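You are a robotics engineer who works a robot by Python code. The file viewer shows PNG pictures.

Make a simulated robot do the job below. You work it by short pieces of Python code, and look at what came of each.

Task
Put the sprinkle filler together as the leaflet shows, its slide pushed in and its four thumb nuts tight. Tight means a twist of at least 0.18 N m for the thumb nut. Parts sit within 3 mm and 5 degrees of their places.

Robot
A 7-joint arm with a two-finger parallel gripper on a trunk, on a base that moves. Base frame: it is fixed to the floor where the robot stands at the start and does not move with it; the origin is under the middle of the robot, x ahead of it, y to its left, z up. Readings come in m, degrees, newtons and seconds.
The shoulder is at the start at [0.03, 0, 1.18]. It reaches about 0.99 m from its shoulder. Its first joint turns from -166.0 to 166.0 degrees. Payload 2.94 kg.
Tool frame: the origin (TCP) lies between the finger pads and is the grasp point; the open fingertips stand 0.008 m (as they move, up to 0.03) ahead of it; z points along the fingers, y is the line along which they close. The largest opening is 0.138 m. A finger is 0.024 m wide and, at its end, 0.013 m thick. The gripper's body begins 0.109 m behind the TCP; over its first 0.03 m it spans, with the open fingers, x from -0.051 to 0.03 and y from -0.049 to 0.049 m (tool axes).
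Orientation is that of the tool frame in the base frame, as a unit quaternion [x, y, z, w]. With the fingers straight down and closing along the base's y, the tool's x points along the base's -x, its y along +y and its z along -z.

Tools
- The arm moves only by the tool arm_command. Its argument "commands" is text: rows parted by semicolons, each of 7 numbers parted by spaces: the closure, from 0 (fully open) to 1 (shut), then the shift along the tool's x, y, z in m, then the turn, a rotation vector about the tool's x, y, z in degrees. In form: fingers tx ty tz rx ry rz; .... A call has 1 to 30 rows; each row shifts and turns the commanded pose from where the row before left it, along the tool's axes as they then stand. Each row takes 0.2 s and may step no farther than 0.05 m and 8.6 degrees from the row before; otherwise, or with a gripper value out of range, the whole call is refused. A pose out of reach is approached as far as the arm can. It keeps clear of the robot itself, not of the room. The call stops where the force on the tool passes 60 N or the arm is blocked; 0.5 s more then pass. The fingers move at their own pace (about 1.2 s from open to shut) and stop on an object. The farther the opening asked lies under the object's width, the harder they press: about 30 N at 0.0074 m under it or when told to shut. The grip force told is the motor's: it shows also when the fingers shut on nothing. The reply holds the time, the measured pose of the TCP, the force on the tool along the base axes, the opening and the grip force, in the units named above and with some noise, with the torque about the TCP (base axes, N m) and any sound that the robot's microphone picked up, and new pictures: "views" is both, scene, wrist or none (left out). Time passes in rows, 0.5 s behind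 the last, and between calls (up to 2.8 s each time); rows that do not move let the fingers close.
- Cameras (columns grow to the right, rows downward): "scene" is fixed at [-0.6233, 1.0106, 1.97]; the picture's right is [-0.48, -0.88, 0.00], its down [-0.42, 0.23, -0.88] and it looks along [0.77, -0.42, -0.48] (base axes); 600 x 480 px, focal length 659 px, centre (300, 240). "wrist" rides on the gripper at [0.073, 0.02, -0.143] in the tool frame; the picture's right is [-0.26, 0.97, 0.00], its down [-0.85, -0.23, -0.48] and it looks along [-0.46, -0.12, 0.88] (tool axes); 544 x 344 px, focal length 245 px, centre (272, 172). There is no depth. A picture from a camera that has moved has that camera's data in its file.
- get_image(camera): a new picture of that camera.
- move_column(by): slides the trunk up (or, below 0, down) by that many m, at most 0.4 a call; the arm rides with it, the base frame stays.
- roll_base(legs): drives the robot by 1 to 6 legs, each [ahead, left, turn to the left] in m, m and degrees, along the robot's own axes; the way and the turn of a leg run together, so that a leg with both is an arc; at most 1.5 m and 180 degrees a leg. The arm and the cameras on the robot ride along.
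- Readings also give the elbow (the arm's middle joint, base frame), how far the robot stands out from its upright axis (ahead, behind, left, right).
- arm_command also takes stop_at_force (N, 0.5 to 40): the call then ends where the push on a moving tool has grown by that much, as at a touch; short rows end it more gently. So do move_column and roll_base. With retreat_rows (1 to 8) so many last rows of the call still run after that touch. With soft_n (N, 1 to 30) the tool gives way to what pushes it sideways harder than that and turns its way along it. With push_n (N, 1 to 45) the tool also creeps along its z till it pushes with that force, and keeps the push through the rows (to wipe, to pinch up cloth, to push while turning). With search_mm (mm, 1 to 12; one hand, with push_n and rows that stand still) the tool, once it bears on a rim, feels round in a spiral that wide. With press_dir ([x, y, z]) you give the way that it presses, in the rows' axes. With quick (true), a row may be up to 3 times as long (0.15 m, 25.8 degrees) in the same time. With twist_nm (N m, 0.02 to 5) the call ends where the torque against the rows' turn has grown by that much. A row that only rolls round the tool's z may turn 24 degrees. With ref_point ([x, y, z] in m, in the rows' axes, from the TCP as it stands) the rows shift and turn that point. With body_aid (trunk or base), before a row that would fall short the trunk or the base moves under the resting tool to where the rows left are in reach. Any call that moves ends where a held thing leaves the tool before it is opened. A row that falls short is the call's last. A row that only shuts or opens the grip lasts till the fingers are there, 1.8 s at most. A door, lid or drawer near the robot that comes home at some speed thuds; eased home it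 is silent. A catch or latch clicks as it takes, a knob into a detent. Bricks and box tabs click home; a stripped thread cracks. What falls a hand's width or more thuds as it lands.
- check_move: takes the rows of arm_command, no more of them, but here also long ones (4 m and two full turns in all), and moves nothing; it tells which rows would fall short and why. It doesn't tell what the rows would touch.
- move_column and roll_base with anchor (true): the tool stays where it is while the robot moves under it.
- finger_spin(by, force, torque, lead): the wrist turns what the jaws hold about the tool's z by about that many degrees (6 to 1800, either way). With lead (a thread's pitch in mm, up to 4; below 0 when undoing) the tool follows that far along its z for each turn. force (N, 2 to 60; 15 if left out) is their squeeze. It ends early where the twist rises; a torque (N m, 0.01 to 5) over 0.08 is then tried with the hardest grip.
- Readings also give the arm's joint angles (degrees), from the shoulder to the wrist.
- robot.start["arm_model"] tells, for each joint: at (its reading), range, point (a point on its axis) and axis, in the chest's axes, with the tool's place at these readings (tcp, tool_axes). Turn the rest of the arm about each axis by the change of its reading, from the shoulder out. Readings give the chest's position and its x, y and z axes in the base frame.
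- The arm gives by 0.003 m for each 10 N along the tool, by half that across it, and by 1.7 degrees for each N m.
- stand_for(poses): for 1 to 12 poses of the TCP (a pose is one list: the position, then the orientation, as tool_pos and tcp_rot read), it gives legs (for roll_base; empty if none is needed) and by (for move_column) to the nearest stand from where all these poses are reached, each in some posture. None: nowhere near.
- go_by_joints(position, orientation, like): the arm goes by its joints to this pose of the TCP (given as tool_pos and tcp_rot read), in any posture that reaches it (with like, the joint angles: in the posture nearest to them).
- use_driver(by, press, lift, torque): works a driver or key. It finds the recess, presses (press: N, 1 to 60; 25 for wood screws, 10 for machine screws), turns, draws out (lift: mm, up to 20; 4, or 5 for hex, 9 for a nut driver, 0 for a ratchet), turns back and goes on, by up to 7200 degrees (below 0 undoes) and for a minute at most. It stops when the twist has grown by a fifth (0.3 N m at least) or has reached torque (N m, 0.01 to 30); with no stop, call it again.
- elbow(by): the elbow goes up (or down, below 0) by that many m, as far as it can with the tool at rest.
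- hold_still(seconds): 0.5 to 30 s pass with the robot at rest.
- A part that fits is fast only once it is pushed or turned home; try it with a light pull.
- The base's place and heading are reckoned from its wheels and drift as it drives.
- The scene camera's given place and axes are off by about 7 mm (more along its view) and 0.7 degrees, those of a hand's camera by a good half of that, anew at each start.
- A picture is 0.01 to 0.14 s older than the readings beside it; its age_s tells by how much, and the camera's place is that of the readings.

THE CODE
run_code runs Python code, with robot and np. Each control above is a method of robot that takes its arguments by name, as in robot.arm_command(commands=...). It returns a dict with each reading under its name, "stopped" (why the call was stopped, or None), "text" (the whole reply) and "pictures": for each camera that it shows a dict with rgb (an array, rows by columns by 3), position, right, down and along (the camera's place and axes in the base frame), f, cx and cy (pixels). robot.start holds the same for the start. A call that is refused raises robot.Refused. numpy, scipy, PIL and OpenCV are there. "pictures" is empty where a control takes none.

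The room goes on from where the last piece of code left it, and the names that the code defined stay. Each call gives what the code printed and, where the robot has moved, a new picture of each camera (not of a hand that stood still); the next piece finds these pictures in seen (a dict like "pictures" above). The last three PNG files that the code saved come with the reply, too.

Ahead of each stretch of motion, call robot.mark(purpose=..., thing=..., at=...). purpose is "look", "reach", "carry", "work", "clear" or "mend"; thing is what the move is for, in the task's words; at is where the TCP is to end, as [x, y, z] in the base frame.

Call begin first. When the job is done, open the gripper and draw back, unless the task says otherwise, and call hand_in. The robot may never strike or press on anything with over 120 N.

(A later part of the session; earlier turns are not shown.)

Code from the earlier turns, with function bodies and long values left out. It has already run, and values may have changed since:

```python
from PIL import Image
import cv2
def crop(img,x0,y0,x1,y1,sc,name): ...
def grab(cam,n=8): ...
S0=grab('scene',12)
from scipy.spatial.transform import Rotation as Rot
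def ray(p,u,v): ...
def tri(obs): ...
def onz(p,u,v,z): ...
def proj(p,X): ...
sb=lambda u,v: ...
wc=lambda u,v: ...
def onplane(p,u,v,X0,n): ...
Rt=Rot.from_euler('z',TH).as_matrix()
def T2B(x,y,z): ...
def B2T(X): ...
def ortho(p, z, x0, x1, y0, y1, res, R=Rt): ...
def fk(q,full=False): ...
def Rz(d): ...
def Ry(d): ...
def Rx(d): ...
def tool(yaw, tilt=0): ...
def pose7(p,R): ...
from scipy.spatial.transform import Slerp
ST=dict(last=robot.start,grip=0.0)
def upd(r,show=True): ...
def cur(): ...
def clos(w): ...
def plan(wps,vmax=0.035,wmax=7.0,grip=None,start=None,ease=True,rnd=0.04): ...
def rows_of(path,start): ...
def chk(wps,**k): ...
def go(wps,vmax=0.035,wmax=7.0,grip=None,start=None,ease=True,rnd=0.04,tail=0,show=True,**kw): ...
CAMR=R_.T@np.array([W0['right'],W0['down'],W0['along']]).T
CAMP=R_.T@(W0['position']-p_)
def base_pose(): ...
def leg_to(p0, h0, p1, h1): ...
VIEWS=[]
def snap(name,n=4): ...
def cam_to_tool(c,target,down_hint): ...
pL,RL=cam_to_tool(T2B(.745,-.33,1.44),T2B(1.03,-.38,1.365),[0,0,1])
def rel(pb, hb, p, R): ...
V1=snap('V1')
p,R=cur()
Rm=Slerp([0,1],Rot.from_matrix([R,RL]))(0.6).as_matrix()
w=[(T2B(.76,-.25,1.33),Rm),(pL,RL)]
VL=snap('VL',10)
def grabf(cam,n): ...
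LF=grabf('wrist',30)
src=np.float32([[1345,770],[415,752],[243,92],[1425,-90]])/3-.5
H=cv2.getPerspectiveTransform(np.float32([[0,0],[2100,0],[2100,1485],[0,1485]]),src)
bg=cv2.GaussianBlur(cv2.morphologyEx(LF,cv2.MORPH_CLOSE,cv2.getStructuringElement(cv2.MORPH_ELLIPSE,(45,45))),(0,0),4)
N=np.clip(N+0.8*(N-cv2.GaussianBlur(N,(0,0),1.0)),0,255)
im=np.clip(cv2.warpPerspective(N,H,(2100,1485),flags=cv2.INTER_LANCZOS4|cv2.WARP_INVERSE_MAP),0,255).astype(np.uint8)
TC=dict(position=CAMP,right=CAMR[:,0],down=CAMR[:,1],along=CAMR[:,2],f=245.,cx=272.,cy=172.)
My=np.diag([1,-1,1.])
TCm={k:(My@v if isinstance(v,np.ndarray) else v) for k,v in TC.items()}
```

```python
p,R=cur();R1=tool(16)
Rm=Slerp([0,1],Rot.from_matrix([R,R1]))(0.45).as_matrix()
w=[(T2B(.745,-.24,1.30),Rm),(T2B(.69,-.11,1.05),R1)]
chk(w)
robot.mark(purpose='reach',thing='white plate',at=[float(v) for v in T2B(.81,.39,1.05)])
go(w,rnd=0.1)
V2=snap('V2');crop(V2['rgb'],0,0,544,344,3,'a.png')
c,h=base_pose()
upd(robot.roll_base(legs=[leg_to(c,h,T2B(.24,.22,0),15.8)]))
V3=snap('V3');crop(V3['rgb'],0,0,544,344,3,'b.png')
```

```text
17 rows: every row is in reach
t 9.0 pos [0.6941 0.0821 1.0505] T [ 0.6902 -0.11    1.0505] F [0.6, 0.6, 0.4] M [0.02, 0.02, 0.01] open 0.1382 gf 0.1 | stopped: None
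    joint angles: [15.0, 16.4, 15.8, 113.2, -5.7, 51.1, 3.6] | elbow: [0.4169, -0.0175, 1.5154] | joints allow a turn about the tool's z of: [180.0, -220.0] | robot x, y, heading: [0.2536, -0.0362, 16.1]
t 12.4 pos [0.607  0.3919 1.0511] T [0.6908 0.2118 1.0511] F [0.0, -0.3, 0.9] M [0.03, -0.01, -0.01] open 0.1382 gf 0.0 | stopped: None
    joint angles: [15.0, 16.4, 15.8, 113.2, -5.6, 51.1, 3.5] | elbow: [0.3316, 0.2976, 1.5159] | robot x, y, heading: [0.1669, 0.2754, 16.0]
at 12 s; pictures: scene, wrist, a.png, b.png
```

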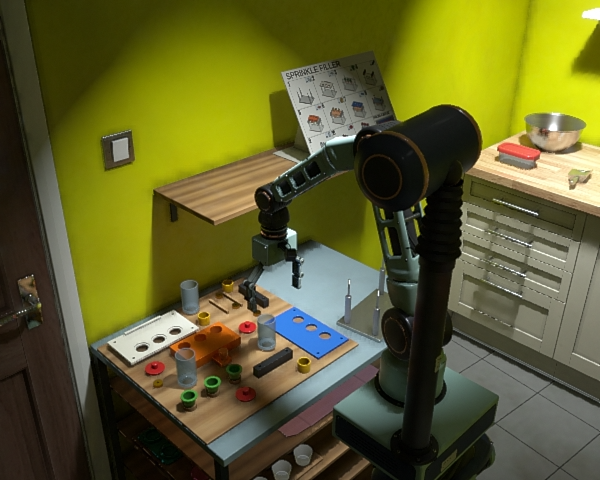

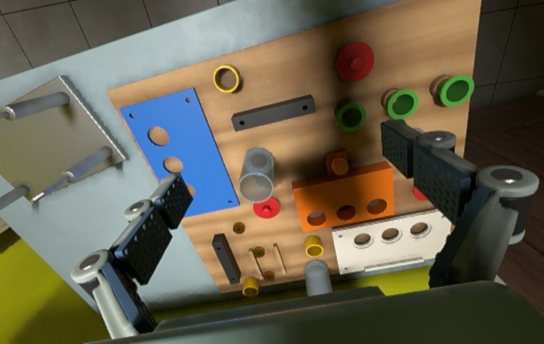

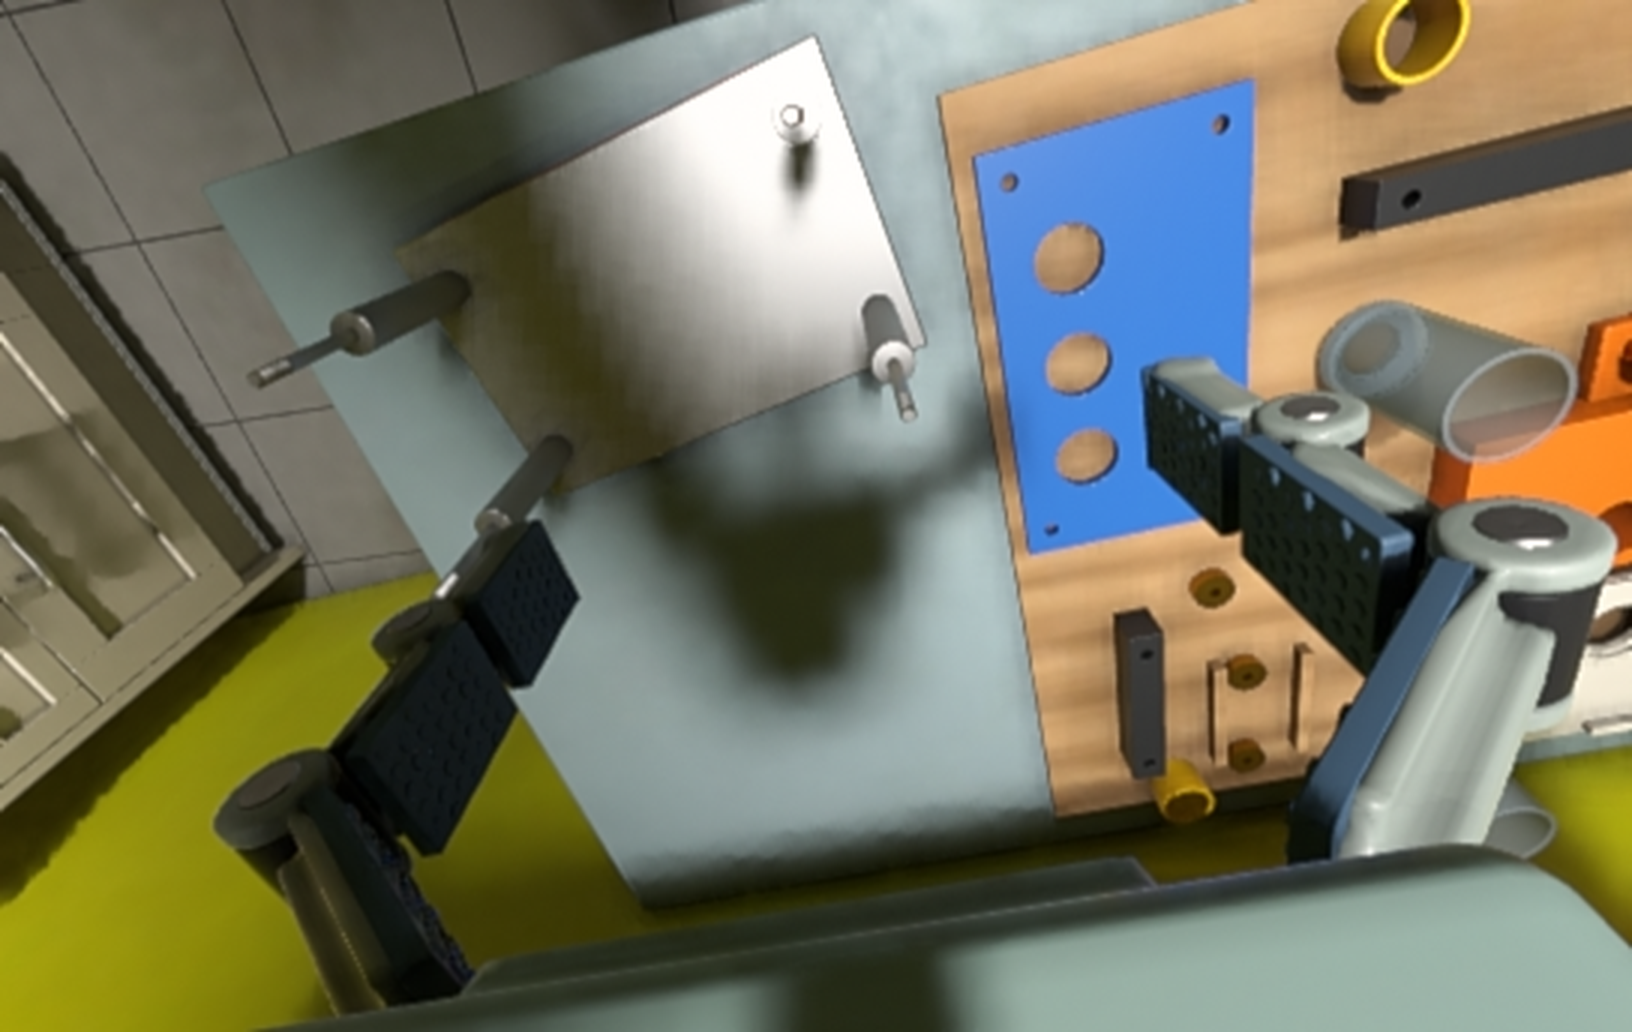

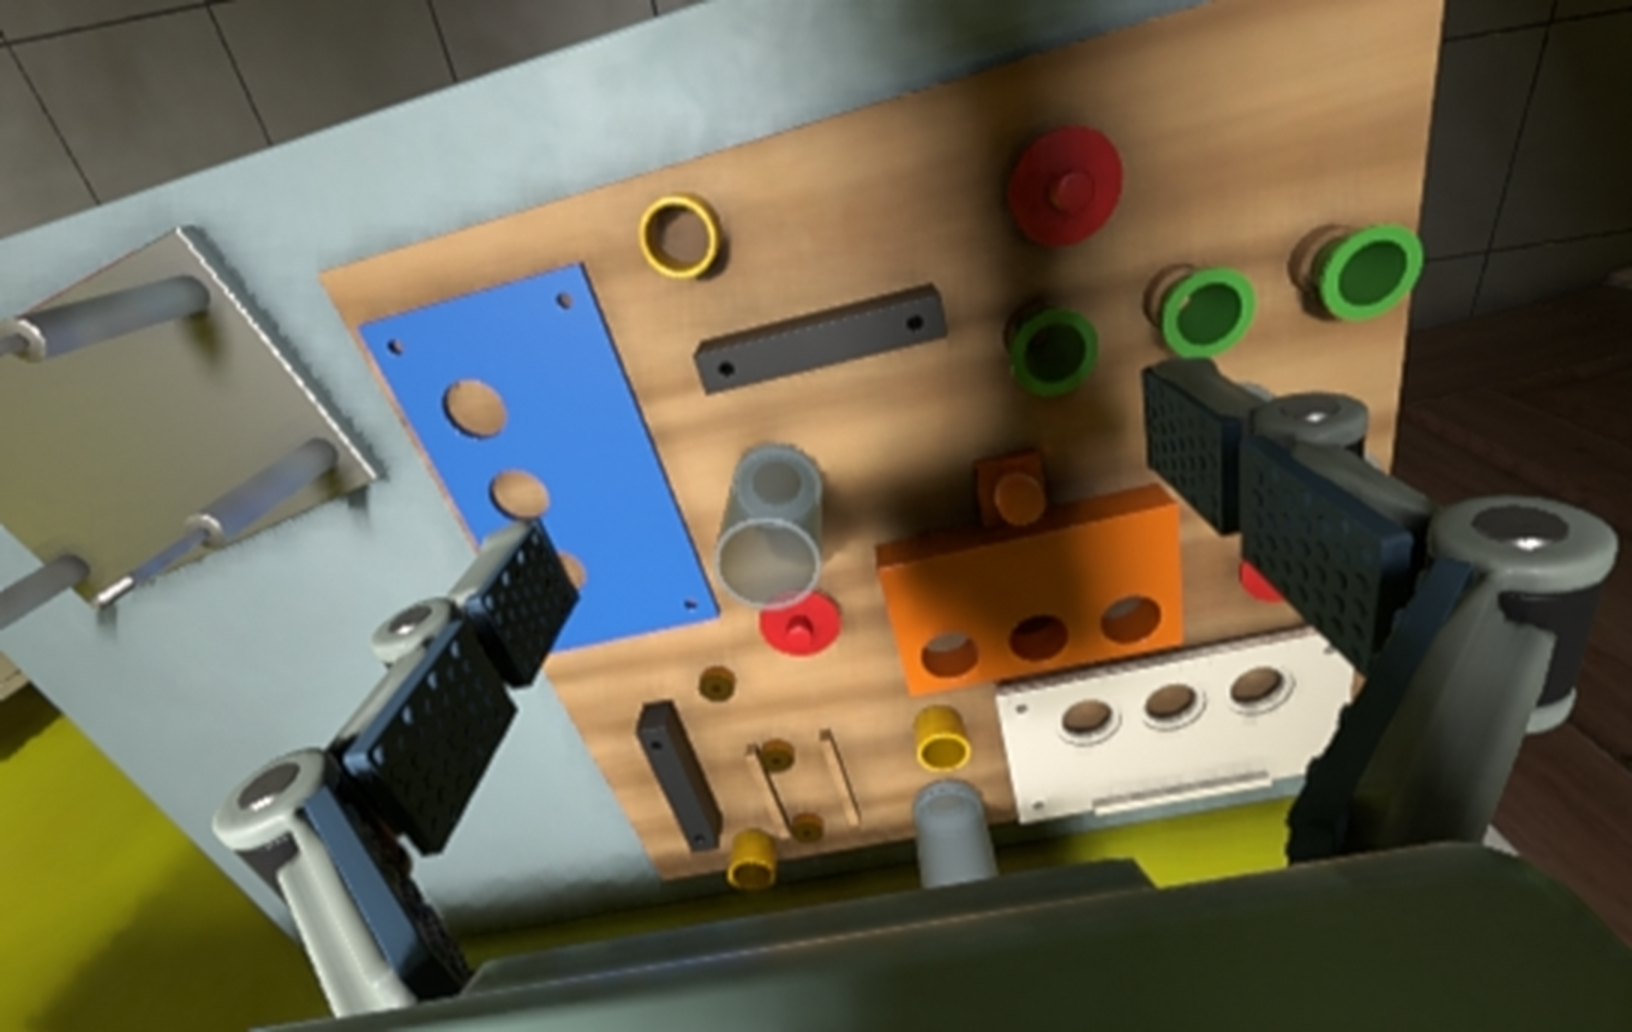

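```python
A=[robot.get_image(camera='wrist') for i in range(8)]
print(A[0].keys())
for a in A: p=a['pictures']['wrist'];print(p['position'],p['along'],p['right'],p['age_s'])
for v in VIEWS: print(v['name'],v['tR'].T@(v['position']-v['tp']),v['tR'].T@v['along'],v['tR'].T@v['right'])
print(ST['last']['pictures'].keys())
def zoom(p,pts,name='a.png',hw=12,sc=10,cols=6,marks=True,gamma=1.0):
    # pts: list of (label,u,v); tiles with a tick grid
    tiles=[]
    for lab,u,v in pts:
        img=p['rgb'] if isinstance(p,dict) else p
        M=np.float32([[1/sc,0,u-hw-0.5+0.5/sc],[0,1/sc,v-hw-0.5+0.5/sc]])
        t=cv2.warpAffine(img,M,(2*hw*sc,2*hw*sc),flags=cv2.INTER_CUBIC|cv2.WARP_INVERSE_MAP)
        if gamma!=1: t=(255*(t/255.)**gamma).astype(np.uint8)
        t=np.ascontiguousarray(t);c=hw*sc
        if marks:
            for a,b in(((c-7,c),(c+7,c)),((c,c-7),(c,c+7))): cv2.line(t,a,b,(255,0,255),1)
        cv2.putText(t,str(lab),(3,14),0,0.5,(255,255,255),1);cv2.rectangle(t,(0,0),(2*c-1,2*c-1),(0,0,0),1);tiles.append(t)
    while len(tiles)%cols: tiles.append(np.zeros_like(tiles[0]))
    Image.fromarray(np.vstack([np.hstack(tiles[i:i+cols]) for i in range(0,len(tiles),cols)])).save(name)
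```

```text
dict_keys(['stopped', 'text', 'taken', 'pictures'])
[0.5318 0.3901 1.1937] [ 0.4764  0.0092 -0.8791] [-0.0159  0.9999  0.0019] 0.031
[0.5318 0.3901 1.1937] [ 0.4764  0.0092 -0.8791] [-0.0159  0.9999  0.0019] 0.031
[0.5318 0.3901 1.1937] [ 0.4764  0.0092 -0.8791] [-0.0159  0.9999  0.0019] 0.031
[0.5318 0.3901 1.1937] [ 0.4764  0.0092 -0.8791] [-0.0159  0.9999  0.0019] 0.031
[0.5318 0.3901 1.1937] [ 0.4764  0.0092 -0.8791] [-0.0159  0.9999  0.0019] 0.031
[0.5318 0.3901 1.1937] [ 0.4764  0.0092 -0.8791] [-0.0159  0.9999  0.0019] 0.031
[0.5318 0.3901 1.1937] [ 0.4764  0.0092 -0.8791] [-0.0159  0.9999  0.0019] 0.031
[0.5318 0.3901 1.1937] [ 0.4764  0.0092 -0.8791] [-0.0159  0.9999  0.0019] 0.031
W0 [ 0.0727  0.019  -0.1425] [-0.4615 -0.1244  0.8784] [-0.2618  0.9651 -0.0007]
V1 [ 0.0739  0.0194 -0.1424] [-0.4596 -0.1234  0.8794] [-0.2608  0.9654 -0.0008]
VL [ 0.0721  0.02   -0.1446] [-0.4585 -0.1263  0.8797] [-0.2636  0.9646  0.0012]
V2 [ 0.0739  0.0191 -0.1432] [-0.4593 -0.1232  0.8797] [-0.2615  0.9653 -0.0013]
V3 [ 0.0724  0.0194 -0.1427] [-0.4583 -0.1248  0.8799] [-0.262   0.9651  0.0003]
dict_keys(['scene'])
at 12 s; pictures: none, as the robot has not moved
```

```python
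c,h=base_pose()
def legT(r):
    if r['legs'] is None: return None
    if not r['legs']: return 'here'
    l=r['legs'][0];return B2T(np.r_[c[:2],0]+Rz(h)@np.array([l[0],l[1],0])),l[2],r['by']
for X,Y in [(.3,1.2),(.4,1.35),(.2,1.4),(.3,1.6),(.8,1.3),(.85,1.5)]:
    r=robot.stand_for(poses=[pose7(T2B(X,Y,1.0),tool(90))]);print((X,Y),legT(r))
for nm,ps in dict(n4=[pose7(T2B(1.093,.1,.82),tool(15.8-90,20))],n4b=[pose7(T2B(1.093,.1,.82),tool(15.8-90,30))],w=[pose7(T2B(1.05,.375,.82),tool(15.8-90,0))]).items():
    print(nm,legT(robot.stand_for(poses=ps)))
for tl in (0,10,15,20):
    q,Q=rel(T2B(.82,.825,0),15.8-90,T2B(1.093,.1,.82),tool(15.8-90,tl));print(tl);chk([(q,Q)])
```

```text
(0.3, 1.2) (array([0.2353, 0.6712, 0.    ]), 0.0, 0.0)
(0.4, 1.35) (array([0.235 , 0.8212, 0.    ]), 0.0, 0.0)
(0.2, 1.4) (array([0.2348, 0.8962, 0.    ]), 0.0, 0.0)
(0.3, 1.6) (array([0.2345, 1.0462, 0.    ]), 0.0, 0.0)
(0.8, 1.3) (array([0.535 , 0.8219, 0.    ]), 0.0, 0.0)
(0.85, 1.5) (array([0.6846, 0.9722, 0.    ]), 0.0, 0.0)
n4 (array([0.835 , 0.8226, 0.    ]), 0.0, -0.1)
n4b (array([0.835 , 0.8226, 0.    ]), 0.0, -0.1)
w (array([0.685 , 0.8222, 0.    ]), 0.0, 0.0)
0
15 rows: would fall short: row 13, 14, 15 (row 13: the arm is stretched; short by 0.006 m and 0.0 degrees; no clear posture reaches the last pose from here; it does with the base 0.1 m ahead and 0.0 to the left; it does with the tool turned by [26.0, -15.0, 0.0] degrees about the base axes; with body_aid the robot looks for a place from which the rows are in reach)
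10
15 rows: every row is in reach
15
15 rows: every row is in reach
20
15 rows: every row is in reach
at 12 s; pictures: scene, wrist
```

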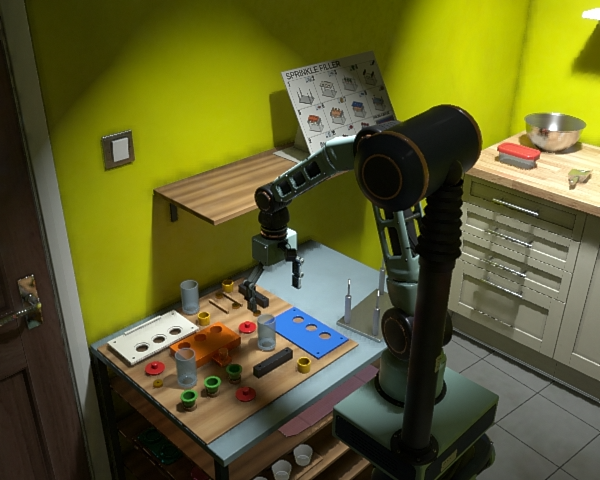

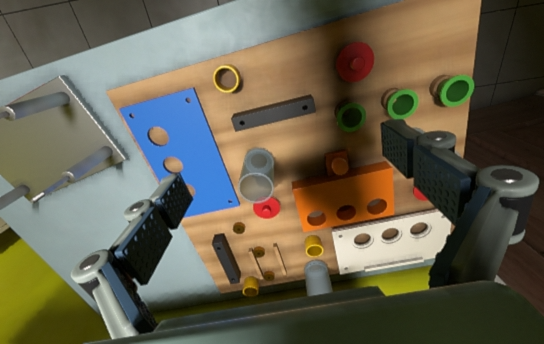

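```python
for q4 in (2,5,10,20,30,40):
    q=np.array([0,60,0,q4,0,60,0.]);p,R,ps=fk(q,True);print(q4,np.linalg.norm(ps[5]-ps[1]))
c,h=base_pose()
for x in (.73,.74,.75,.76,.77,.78,.80):
    print(x,end=' ');chk([(np.r_[c[:2],0]+Rz(h)@np.array([x,0,.82]),tool(h))])
print(B2T(c))
```

```text
2 0.7110942315217169
5 0.7123175035148908
10 0.7132713770704913
20 0.7111074169410828
30 0.7035325530221126
40 0.6906044691643233
0.73 13 rows: every row is in reach
0.74 13 rows: every row is in reach
0.75 13 rows: would fall short: row 13 (row 13: the arm is stretched; short by 0.014 m and 0.0 degrees; no clear posture reaches the last pose from here; it does with the base 0.1 m ahead and 0.0 to the left; it does with the tool turned by [4.0, -14.0, 0.0] degrees about the base axes; with body_aid the robot looks for a place from which the rows are in reach)
0.76 13 rows: would fall short: row 12, 13 (row 12: the arm is stretched; short by 0.012 m and 0.0 degrees; no clear posture reaches the last pose from here; it does with the base 0.1 m ahead and 0.0 to the left; it does with the tool turned by [26.0, -15.0, 0.0] degrees about the base axes; with body_aid the robot looks for a place from which the rows are in reach)
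0.77 14 rows: would fall short: row 13, 14 (row 13: the arm is stretched; short by 0.023 m and 0.0 degrees; no clear posture reaches the last pose from here; it does with the base 0.1 m ahead and 0.0 to the left; it does with the tool turned by [26.0, -15.0, 0.0] degrees about the base axes; with body_aid the robot looks for a place from which the rows are in reach)
0.78 14 rows: would fall short: row 12, 13, 14 (row 12: the arm is stretched; short by 0.009 m and 0.0 degrees; no clear posture reaches the last pose from here; it does with the base 0.1 m ahead and 0.0 to the left; it does with the tool turned by [8.0, -29.0, 0.0] degrees about the base axes; with body_aid the robot looks for a place from which the rows are in reach)
0.8 14 rows: would fall short: row 12, 13, 14 (row 12: the arm is stretched; short by 0.03 m and 0.0 degrees; no clear posture reaches the last pose from here; it does with the base 0.2 m ahead and 0.0 to the left; it does with the tool turned by [8.0, -29.0, 0.0] degrees about the base axes; with body_aid the robot looks for a place from which the rows are in reach)
[0.2364 0.2212 1.179 ]
at 12 s; pictures: scene, wrist
```

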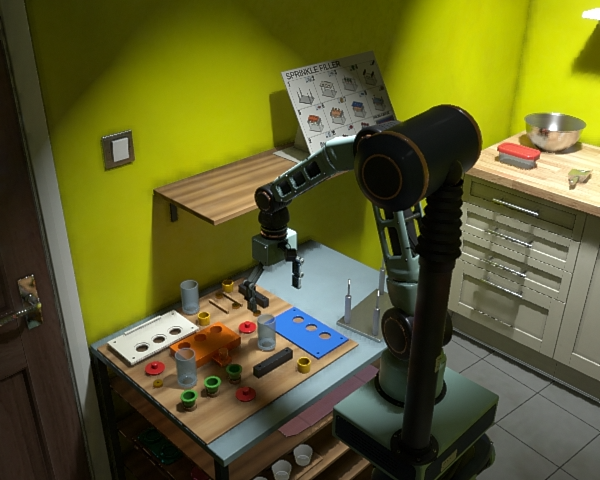

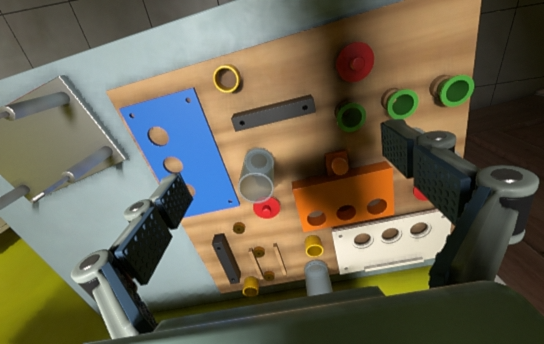

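```python
def cropg(p,x0,y0,x1,y1,sc,name,gamma=1.0,grid=10):
    img=p['rgb'] if isinstance(p,dict) else p
    im=np.array(Image.fromarray(img[y0:y1,x0:x1]).resize(((x1-x0)*sc,(y1-y0)*sc),Image.BICUBIC))
    if gamma!=1: im=(255*(im/255.)**gamma).astype(np.uint8)
    Image.fromarray(im).save(name)
cropg(V2,360,180,460,280,12,'a.png',.8);cropg(V3,200,205,350,305,10,'b.png',.8);cropg(S0,175,272,285,332,14,'c.png',.8)
```

```text
at 12 s; pictures: a.png, b.png, c.png
```

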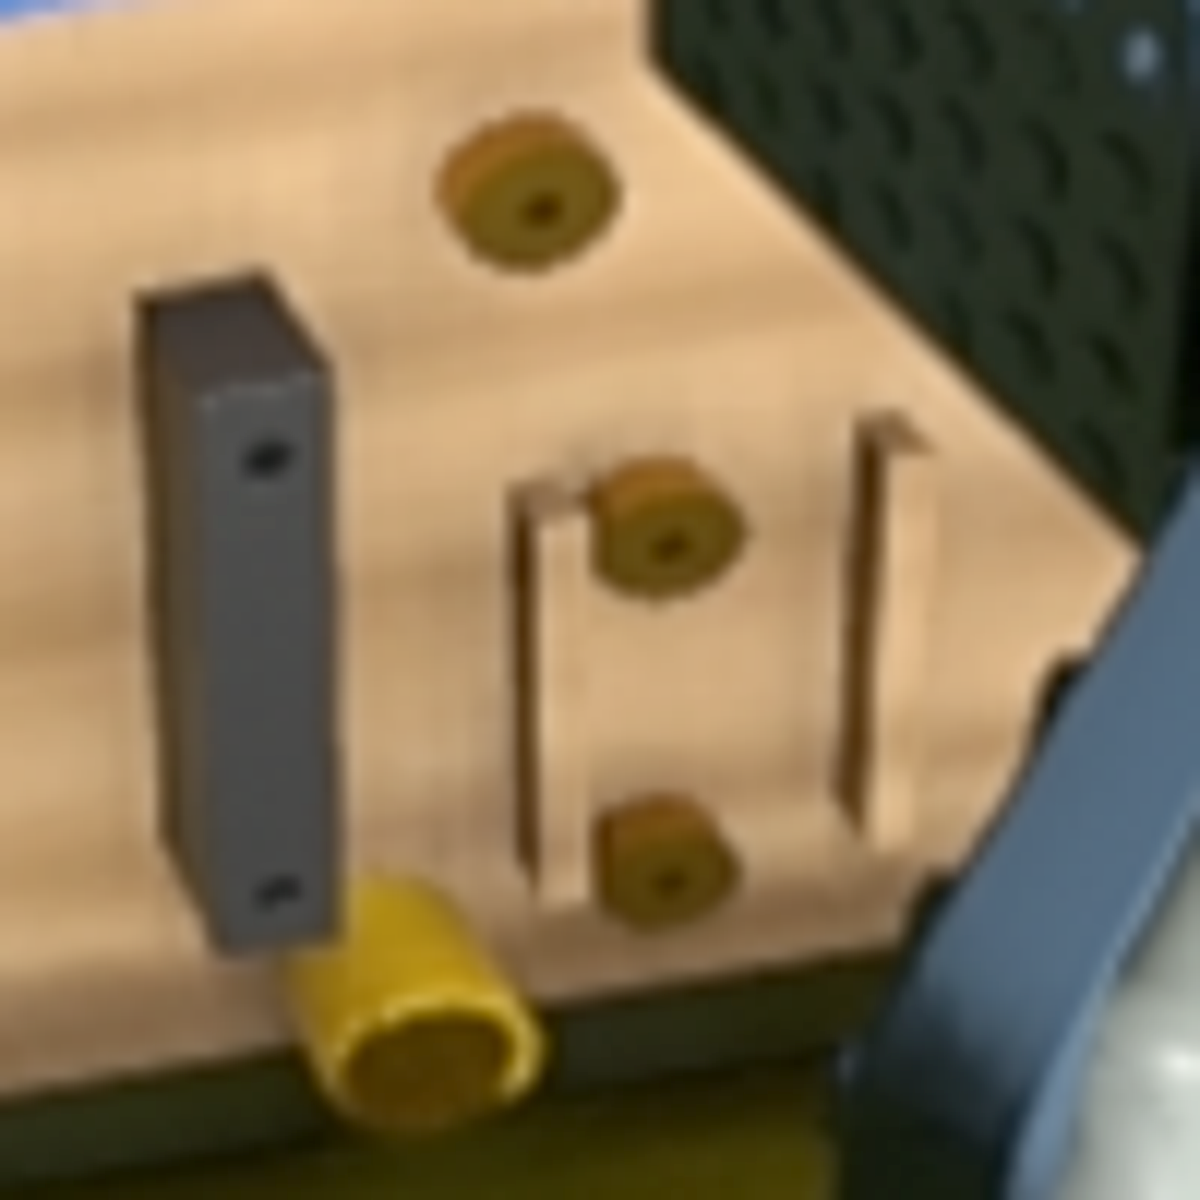

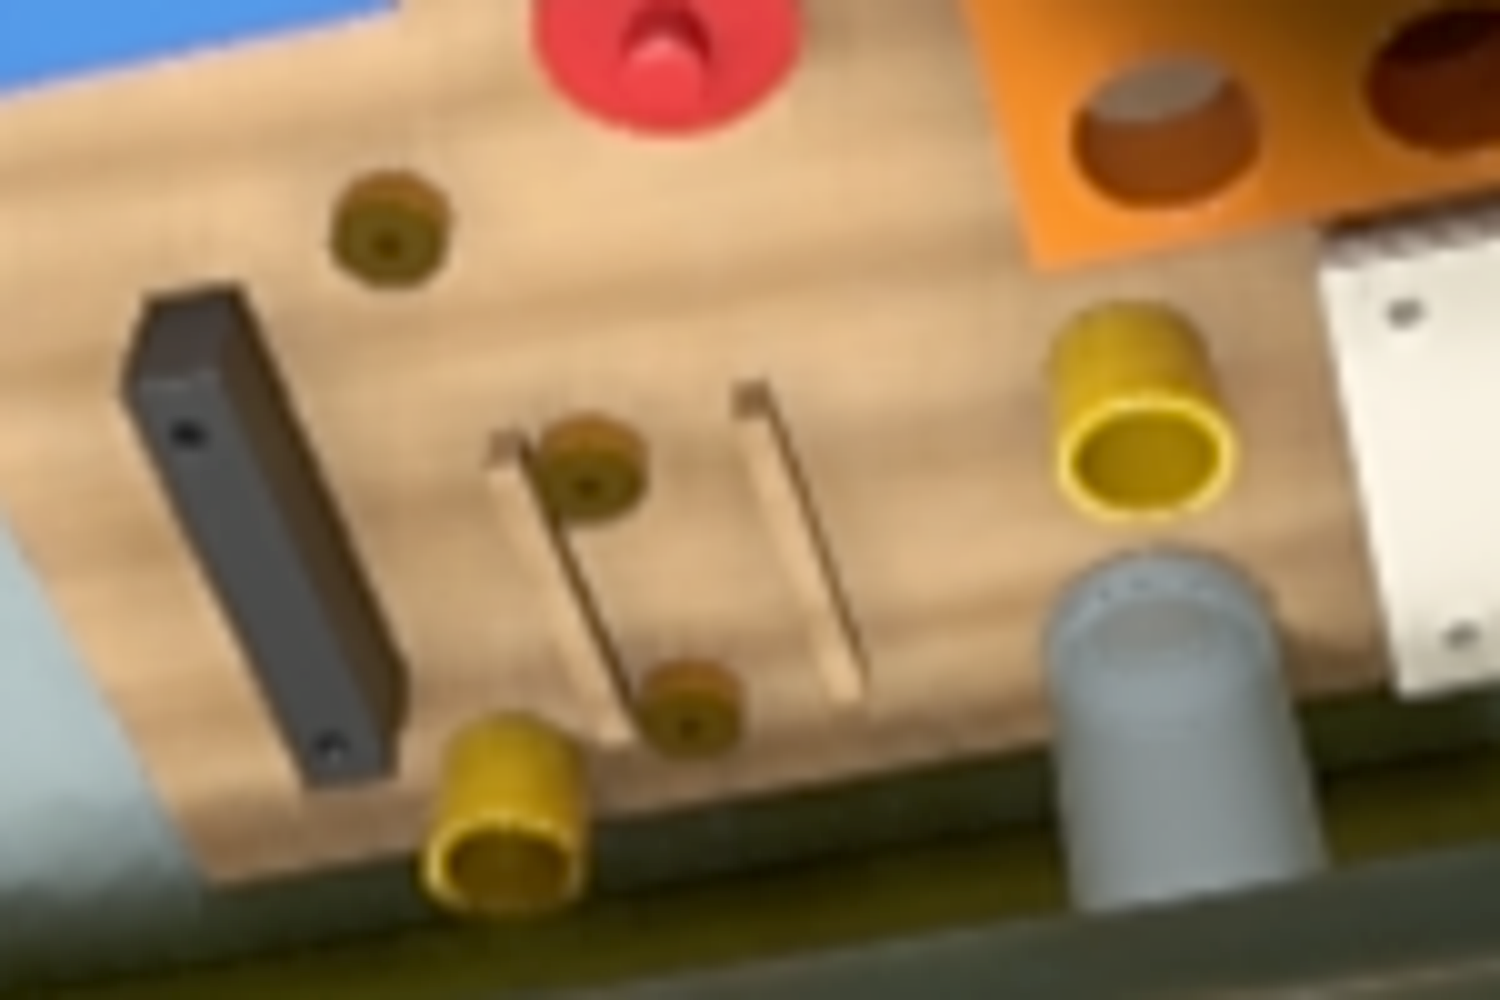

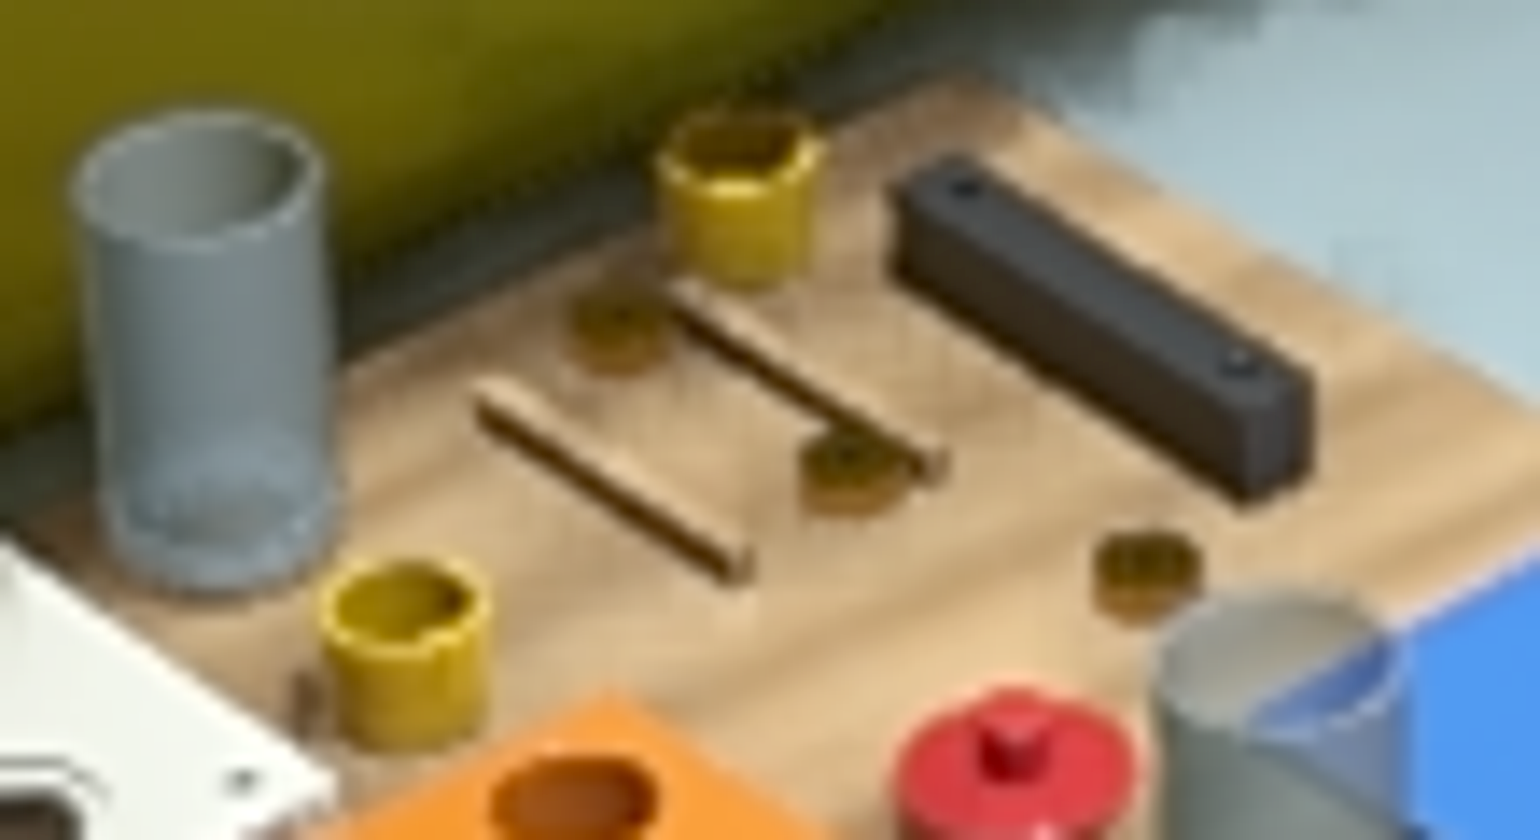

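```python
c,h=base_pose()
p1=T2B(.238,.517,0);p2=T2B(.563,.842,0);p3=T2B(.83,.828,0)
legs=[leg_to(c,h,p1,15.8),leg_to(p1,15.8,p2,-74.2),leg_to(p2,-74.2,p3,-74.2)];print(legs)
robot.mark(purpose='reach',thing='white plate and the far thumb nut',at=[float(v) for v in T2B(.82,.375,1.05)])
r=upd(robot.roll_base(legs=legs));print(r['stands out'],B2T(base_pose()[0]))
V4=snap('V4');crop(V4['rgb'],0,0,544,344,3,'a.png')
```

```text
[[0.002, 0.2958, -0.13], [0.0, 0.5105, -90.0], [0.014, 0.267, 0.0]]
t 22.8 pos [0.687  0.5809 1.0511] T [0.8192 0.3719 1.0511] F [0.0, 0.0, 0.0] M [0.03, -0.03, 0.02] open 0.1382 gf 0.0 | stopped: None
    joint angles: [15.0, 16.4, 15.8, 113.2, -5.6, 51.1, 3.5] | elbow: [0.5936, 0.8612, 1.5167] | robot x, y, heading: [0.5725, 1.022, -74.7] | cut short: leg 2
[0.505, 0.283, 0.283, 0.283] [0.832  0.8269 1.1793]
at 23 s; pictures: scene, wrist, a.png
```

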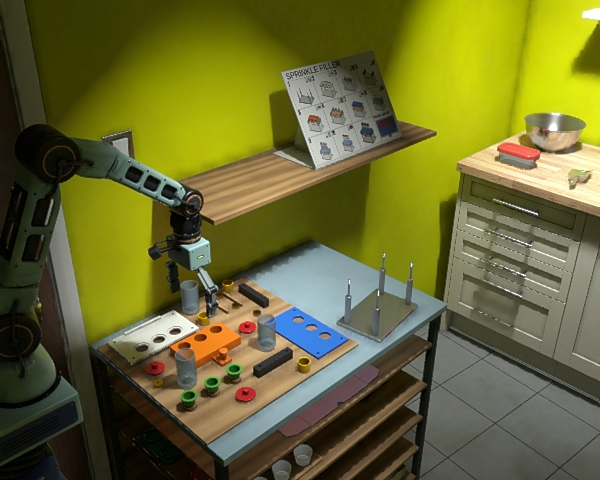

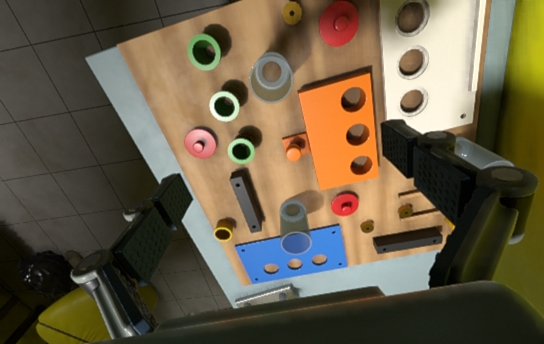

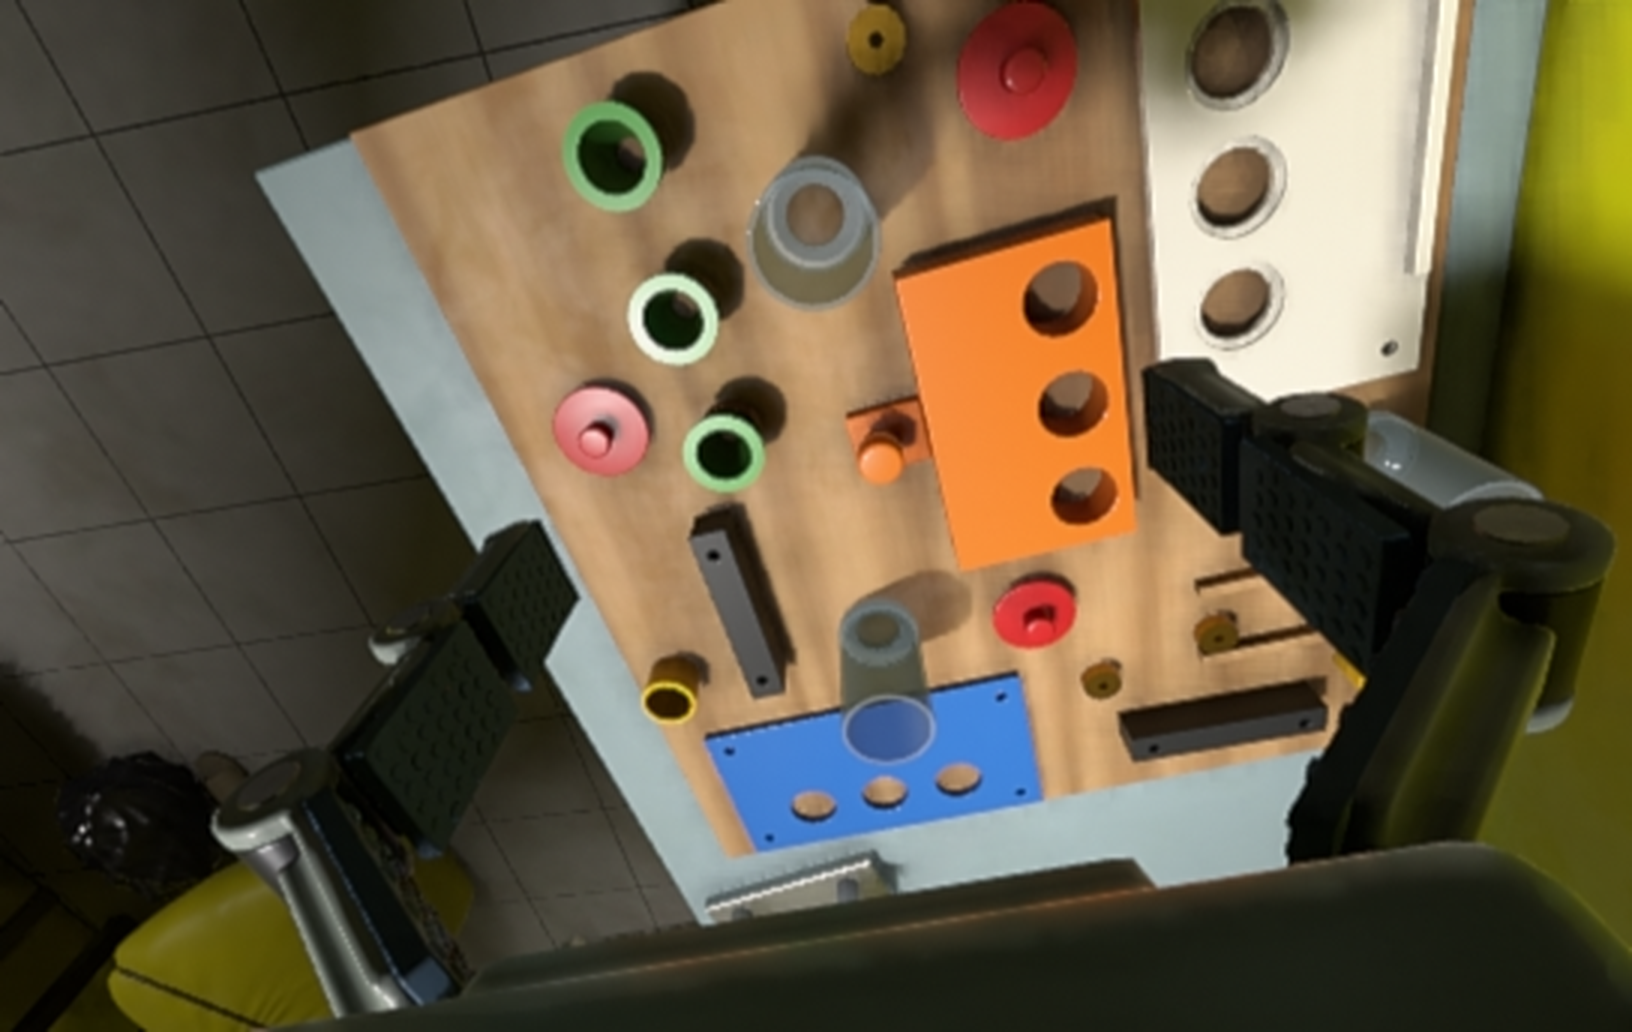

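```python
print(ST['last']['text'])
from scipy.optimize import least_squares
from scipy.ndimage import map_coordinates
# nominal mount, averaged
CAMP=np.mean([v['tR'].T@(v['position']-v['tp']) for v in VIEWS],0)
CAMR=Rot.from_matrix([v['tR'].T@np.array([v['right'],v['down'],v['along']]).T for v in VIEWS]).mean().as_matrix();print(CAMP,CAMR)
S0['name']='S0';VD={v['name']:v for v in VIEWS};VD['S0']=S0
for n,s in dict(W0=0,V1=1,VL=1,V2=1,V3=2,V4=3).items(): VD[n]['stand']=s
OBS={}
def add(vn,sc,x0,y0,**pts):
    for k,(u,v) in pts.items(): OBS[(vn,k)]=(x0+u/sc,y0+v/sc,0.4)
add('S0',4,90,240,Dt=(1286,91),Ct=(1175,51),At=(1037,158),Bt=(1154,203),bh1=(817,281),bh2=(1006,393),bh3=(912,452),BH1=(833,317),BH2=(886,349),BH3=(940,382),
  y1=(856,486),y2=(455,300),y3=(551,170),r1a=(790,440),r1b=(678,504),r2b=(614,184),r2a=(694,233),o1=(504,355),o2=(441,389),o3=(377,423),g1=(576,513),g2=(490,564),g3=(397,619),
  n1=(272,569),n2=(668,286),n3=(583,258),n4=(517,217),w1=(333,293),w2=(409,351),w3=(175,471),w4=(99,408),board1=(1075,417),tab1=(1428,256),pcB=(1158,402),pcD=(1311,260),pcA=(987,329),
  bc1=(1036,397),bc2=(818,266),bc3=(916,472))
add('W0',4,200,60,Dt=(250,775),Ct=(373,882),At=(723,698),Bt=(610,558),bh1=(826,647),bh2=(723,402),BH1=(846,581),BH2=(819,513),y1=(1072,230),r1a=(1103,343),r1b=(1321,247),board1=(645,352),tab1=(54,545),pcB=(533,345),pcD=(211,570),pcA=(671,527),bc1=(688,390),bc2=(812,668),r2a=(951,738))
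add('V1',3,0,0,Dt=(428,352),At=(900,377),Bt=(818,162),bh1=(1022,486),bh2=(982,202),bh3=(1147,157),BH1=(1050,423),BH2=(1041,347),BH3=(1031,262),y1=(1294,90),r1a=(1297,216),r1b=(1477,170),board1=(927,134),tab1=(342,206),pcB=(829,91),pcD=(493,258),pcA=(916,333),bc1=(954,182),bc2=(1005,508),bc3=(1172,123),o3=(1577,462),o2=(1487,481))
add('V1',10,330,150,r2a=(379,472),r2b=(398,798),n2=(568,298),n3=(668,547),n4=(682,797),y3=(516,925))
add('V2',3,0,0,Dt=(254,381),At=(908,414),Bt=(792,116),bh1=(1051,528),bh2=(1008,181),bh3=(1221,124),BH1=(1087,455),BH2=(1078,364),BH3=(1069,258),r1a=(1411,198),board1=(937,96),tab1=(203,188),pcB=(815,35),pcD=(394,251),pcA=(927,345),bc1=(973,156),bc2=(1030,554),bc3=(1254,78))
add('V2',12,360,180,r2a=(268,457),r2b=(277,890),n2=(541,207),n3=(669,545),n4=(670,879),y3=(431,1062))
add('V3',3,0,0,At=(101,603),bh2=(394,346),bh3=(564,300),bh4=(690,603),BH3=(475,408),BH2=(520,495),y1=(679,236),r1a=(726,369),r1b=(914,323),board1=(319,273),bc1=(359,326),bc3=(582,263),bc4=(716,616),o1=(950,654),o2=(1038,637),o3=(1130,619),g1=(1054,352),g2=(1208,313),g3=(1371,272),pcB=(180,227),oc1=(912,695),oc2=(1182,643),oc3=(1177,503),oc4=(879,568))
add('V3',10,200,205,r2a=(186,433),r2b=(330,745),n2=(387,243),n3=(589,484),n4=(688,724),y3=(506,866),y2=(1146,457),w2=(1404,313),w1=(1461,635))
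add('V4',3,0,0,bh1=(1020,792),bh2=(769,838),bh3=(729,750),bh4=(1001,696),BH1=(958,779),BH2=(885,792),BH3=(814,805),y1=(670,702),r1a=(762,680),r1b=(713,555),r2a=(1153,748),r2b=(1304,722),o1=(1084,495),o2=(1073,403),o3=(1060,297),g1=(724,454),g2=(673,319),g3=(613,156),n1=(876,39),n2=(1102,684),n3=(1218,637),w1=(1389,348),oc1=(1135,529),oc2=(1109,219),oc3=(895,278),oc4=(962,570),bc3=(707,741),bc4=(1018,678),bc2=(1044,801),tab2=(256,176),board2=(350,134))
add('S0',8,95,270,oc1=(991,410),oc2=(600,616),oc4=(1168,528))
add('S0',4,90,240,board2=(468,815))
OBS[('VL','lbr')]=(243/3,92/3,.5);OBS[('S0','lbr')]=(402.5,136,.7)
CAL=dict(he=np.zeros(6),sc=np.zeros(6),dr={0:np.zeros(3)},f=1.0,vn={})
def drift(s,dr=None):
    d=(dr or CAL['dr']).get(s,np.zeros(3));M=Rz(np.degrees(d[2]));c=T2B(.8,0.1,0)
    return M,c-M@c+np.array([d[0],d[1],0])      # world = M@reading + t
def cal(v,C=None,world=True):
    C=C or CAL
    Rc=np.array([v['right'],v['down'],v['along']]).T;pc=np.array(v['position'])
    if v['name'].startswith('S'):
        Rc=Rc@Rot.from_rotvec(C['sc'][3:]).as_matrix();pc=pc+C['sc'][:3]
    else:
        Rt_=Rc@CAMR.T;pc=pc+Rt_@C['he'][:3];Rc=Rc@Rot.from_rotvec(C['he'][3:]).as_matrix()
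        e=C['vn'].get(v['name'])
        if e is not None: pc=pc+e[:3];Rc=Rot.from_rotvec(e[3:]).as_matrix()@Rc
        if world:
            M,t=drift(v['stand'],C['dr']);pc=M@pc+t;Rc=M@Rc
    return dict(rgb=v['rgb'],position=pc,right=Rc[:,0],down=Rc[:,1],along=Rc[:,2],f=v['f'],cx=v['cx'],cy=v['cy'],name=v['name'])
PTS={}
EXTRA=[]
def ba(verbose=True,sp=0.0003,sr=0.0008):
    from collections import Counter
    cnt=Counter(k for _,k in OBS);names=[k for k in cnt if cnt[k]>=2]
    for k in names:
        if k not in PTS: PTS[k]=tri([(cal(VD[vn]),o[0],o[1]) for (vn,kk),o in OBS.items() if kk==k])[0]
    vns=sorted({vn for vn,k in OBS if k in names});wv=[v for v in vns if not v.startswith('S')]
    stands=sorted({VD[v]['stand'] for v in wv}-{0})
    x0=np.r_[CAL['he'],CAL['sc'],np.concatenate([CAL['dr'].get(s,np.zeros(3)) for s in stands]),np.concatenate([CAL['vn'].get(v,np.zeros(6)) for v in wv]),np.concatenate([PTS[k] for k in names])]
    idx={k:i for i,k in enumerate(names)}
    by={vn:[(idx[k],)+o for (v,k),o in OBS.items() if v==vn and k in idx] for vn in vns};by={k:np.array(v) for k,v in by.items()}
    def unpack(x):
        C=dict(he=x[:6],sc=x[6:12],dr=dict(CAL['dr']),vn={});i=12
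        for s in stands: C['dr'][s]=x[i:i+3];i+=3
        for v in wv: C['vn'][v]=x[i:i+6];i+=6
        return C,x[i:].reshape(-1,3)
    def res(x):
        C,P=unpack(x);out=[]
        for vn in vns:
            o=by[vn];out.append(((proj(cal(VD[vn],C),P[o[:,0].astype(int)])-o[:,1:3])/o[:,3:4]).ravel())
        out+= [C['he'][:3]/0.004,C['he'][3:]/0.007,C['sc'][:3]/0.008,C['sc'][3:]/0.012]
        for s in stands: out.append(C['dr'][s]/np.array([.01,.01,.012]))
        for v in wv: out.append(C['vn'][v]/np.array([sp]*3+[sr]*3))
        for f in EXTRA: out.append(np.atleast_1d(f(C,{k:P[i] for k,i in idx.items()})))
        return np.concatenate(out)
    s=least_squares(res,x0,loss='soft_l1',f_scale=1.5,x_scale=0.001)
    C,P=unpack(s.x);CAL.update(C)
    for k,i in idx.items(): PTS[k]=P[i]
    sd=np.sqrt(np.diag(np.linalg.pinv(s.jac.T@s.jac)))
    if verbose:
        print('he mm',C['he'][:3]*1e3,'+-',sd[:3]*1e3,'deg',np.degrees(C['he'][3:]),'+-',np.degrees(sd[3:6]));print('sc',C['sc'][:3]*1e3,np.degrees(C['sc'][3:]))
        for s_ in stands: print('drift',s_,C['dr'][s_][:2]*1e3,np.degrees(C['dr'][s_][2]))
        for vn in vns:
            o=by[vn];e=np.linalg.norm(proj(cal(VD[vn]),P[o[:,0].astype(int)])-o[:,1:3],axis=1)
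            print(vn,len(e),'rms',round(float(np.sqrt((e**2).mean())),2),[(names[int(i)],round(float(a),1)) for i,a in zip(o[:,0],e) if a>0.8])
ba()
for k in sorted(PTS): print(k,B2T(PTS[k]))
```

```text
clock: 22.8
tool_pos: [0.687, 0.5809, 1.0511]
tcp_rot: [0.604, 0.797, 0.0, 0.001]
ft_force: [0.0, 0.0, 0.0]
wrist_torque: [0.03, -0.03, 0.02]
opening: 0.1382
gripper_force: 0.0
joint angles: [15.0, 16.4, 15.8, 113.2, -5.6, 51.1, 3.5]
elbow: [0.5936, 0.8612, 1.5167]
trunk travel left (down, up): [-0.4, 0.054]
robot x, y, heading: [0.5725, 1.022, -74.7]
stands out: [0.505, 0.283, 0.283, 0.283]
chest position: [0.5754, 1.0222, 1.1793]
chest axes: [[0.2684, -0.9633, 0.0001], [0.9633, 0.2684, 0.0003], [-0.0003, 0.0, 1.0]]
cut short: leg 2
[ 0.0728  0.0193 -0.143 ] [[-0.2618 -0.8489 -0.4592]
 [ 0.9651 -0.2302 -0.1247]
 [ 0.0001 -0.4758  0.8796]]
he mm [ 0.4126 -1.8789 -1.3965] +- [3.3117 3.6429 3.5486] deg [-0.0631 -0.2926 -0.1014] +- [0.1016 0.1378 0.1916]
sc [  1.0062   2.9355 -14.8454] [ 0.3596  0.2615 -0.3035]
drift 1 [1.2659 0.3093] -0.16196619725212597
drift 2 [2.5186 0.703 ] -0.0628693486456832
drift 3 [-4.5592  1.6367] -0.7006975901395728
S0 42 rms 0.37 [('r1a', 0.9), ('bc3', 1.0)]
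V1 28 rms 0.29 [('Bt', 0.9)]
V2 24 rms 0.27 []
V3 33 rms 0.24 []
V4 30 rms 0.34 [('bc3', 1.3)]
VL 1 rms 0.03 []
W0 19 rms 0.66 [('tab1', 2.5)]
At [ 0.7095 -0.0866  0.959 ]
BH1 [0.8169 0.0097 0.8138]
BH2 [0.7625 0.0101 0.813 ]
BH3 [0.7073 0.0107 0.8133]
Bt [ 0.6137 -0.1003  0.9594]
Ct [ 0.7389 -0.2796  0.959 ]
Dt [ 0.6419 -0.2921  0.961 ]
bc1 [ 0.6504 -0.0274  0.8118]
bc2 [ 0.8738 -0.0292  0.8141]
bc3 [0.6516 0.0976 0.8138]
bc4 [0.8734 0.0937 0.8144]
bh1 [ 0.8589 -0.0152  0.8144]
bh2 [ 0.6648 -0.0136  0.8145]
bh3 [0.6659 0.0828 0.8145]
bh4 [0.86   0.0809 0.814 ]
board1 [ 0.6218 -0.0378  0.804 ]
board2 [0.621  0.5015 0.8047]
g1 [0.7465 0.313  0.845 ]
g2 [0.7463 0.385  0.845 ]
g3 [0.7466 0.4572 0.8448]
lbr [ 0.9373 -0.6011  1.2041]
n1 [0.8676 0.4687 0.8177]
n2 [0.9265 0.0764 0.8187]
n3 [1.0014 0.0962 0.8183]
n4 [1.0805 0.097  0.8186]
o1 [0.9254 0.232  0.8349]
o2 [0.926  0.2868 0.8345]
o3 [0.926  0.3422 0.8348]
oc1 [0.9507 0.2027 0.8352]
oc2 [0.9521 0.3713 0.8344]
oc3 [0.8525 0.3721 0.8339]
oc4 [0.8519 0.2028 0.8351]
pcA [ 0.7331 -0.0659  0.8084]
pcB [ 0.5851 -0.0868  0.8108]
pcD [ 0.6182 -0.3122  0.8109]
r1a [0.7156 0.1551 0.836 ]
r1b [0.7174 0.2513 0.8355]
r2a [0.95   0.0278 0.8351]
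r2b [1.0463 0.0248 0.8347]
tab1 [ 0.5665 -0.3944  0.7989]
w1 [1.0834 0.2696 0.8284]
w2 [0.9889 0.2698 0.8266]
y1 [0.6507 0.1533 0.8332]
y2 [1.0074 0.2134 0.8338]
y3 [1.0968 0.0493 0.8342]
at 23 s; pictures: none, as the robot has not moved
```

```python
cropg(V3,140,160,210,240,15,'a.png',.55);cropg(V2,370,110,440,190,15,'b.png',.55);cropg(VL,140,160,210,240,15,'c.png',.5)
```

```text
at 23 s; pictures: a.png, b.png, c.png
```

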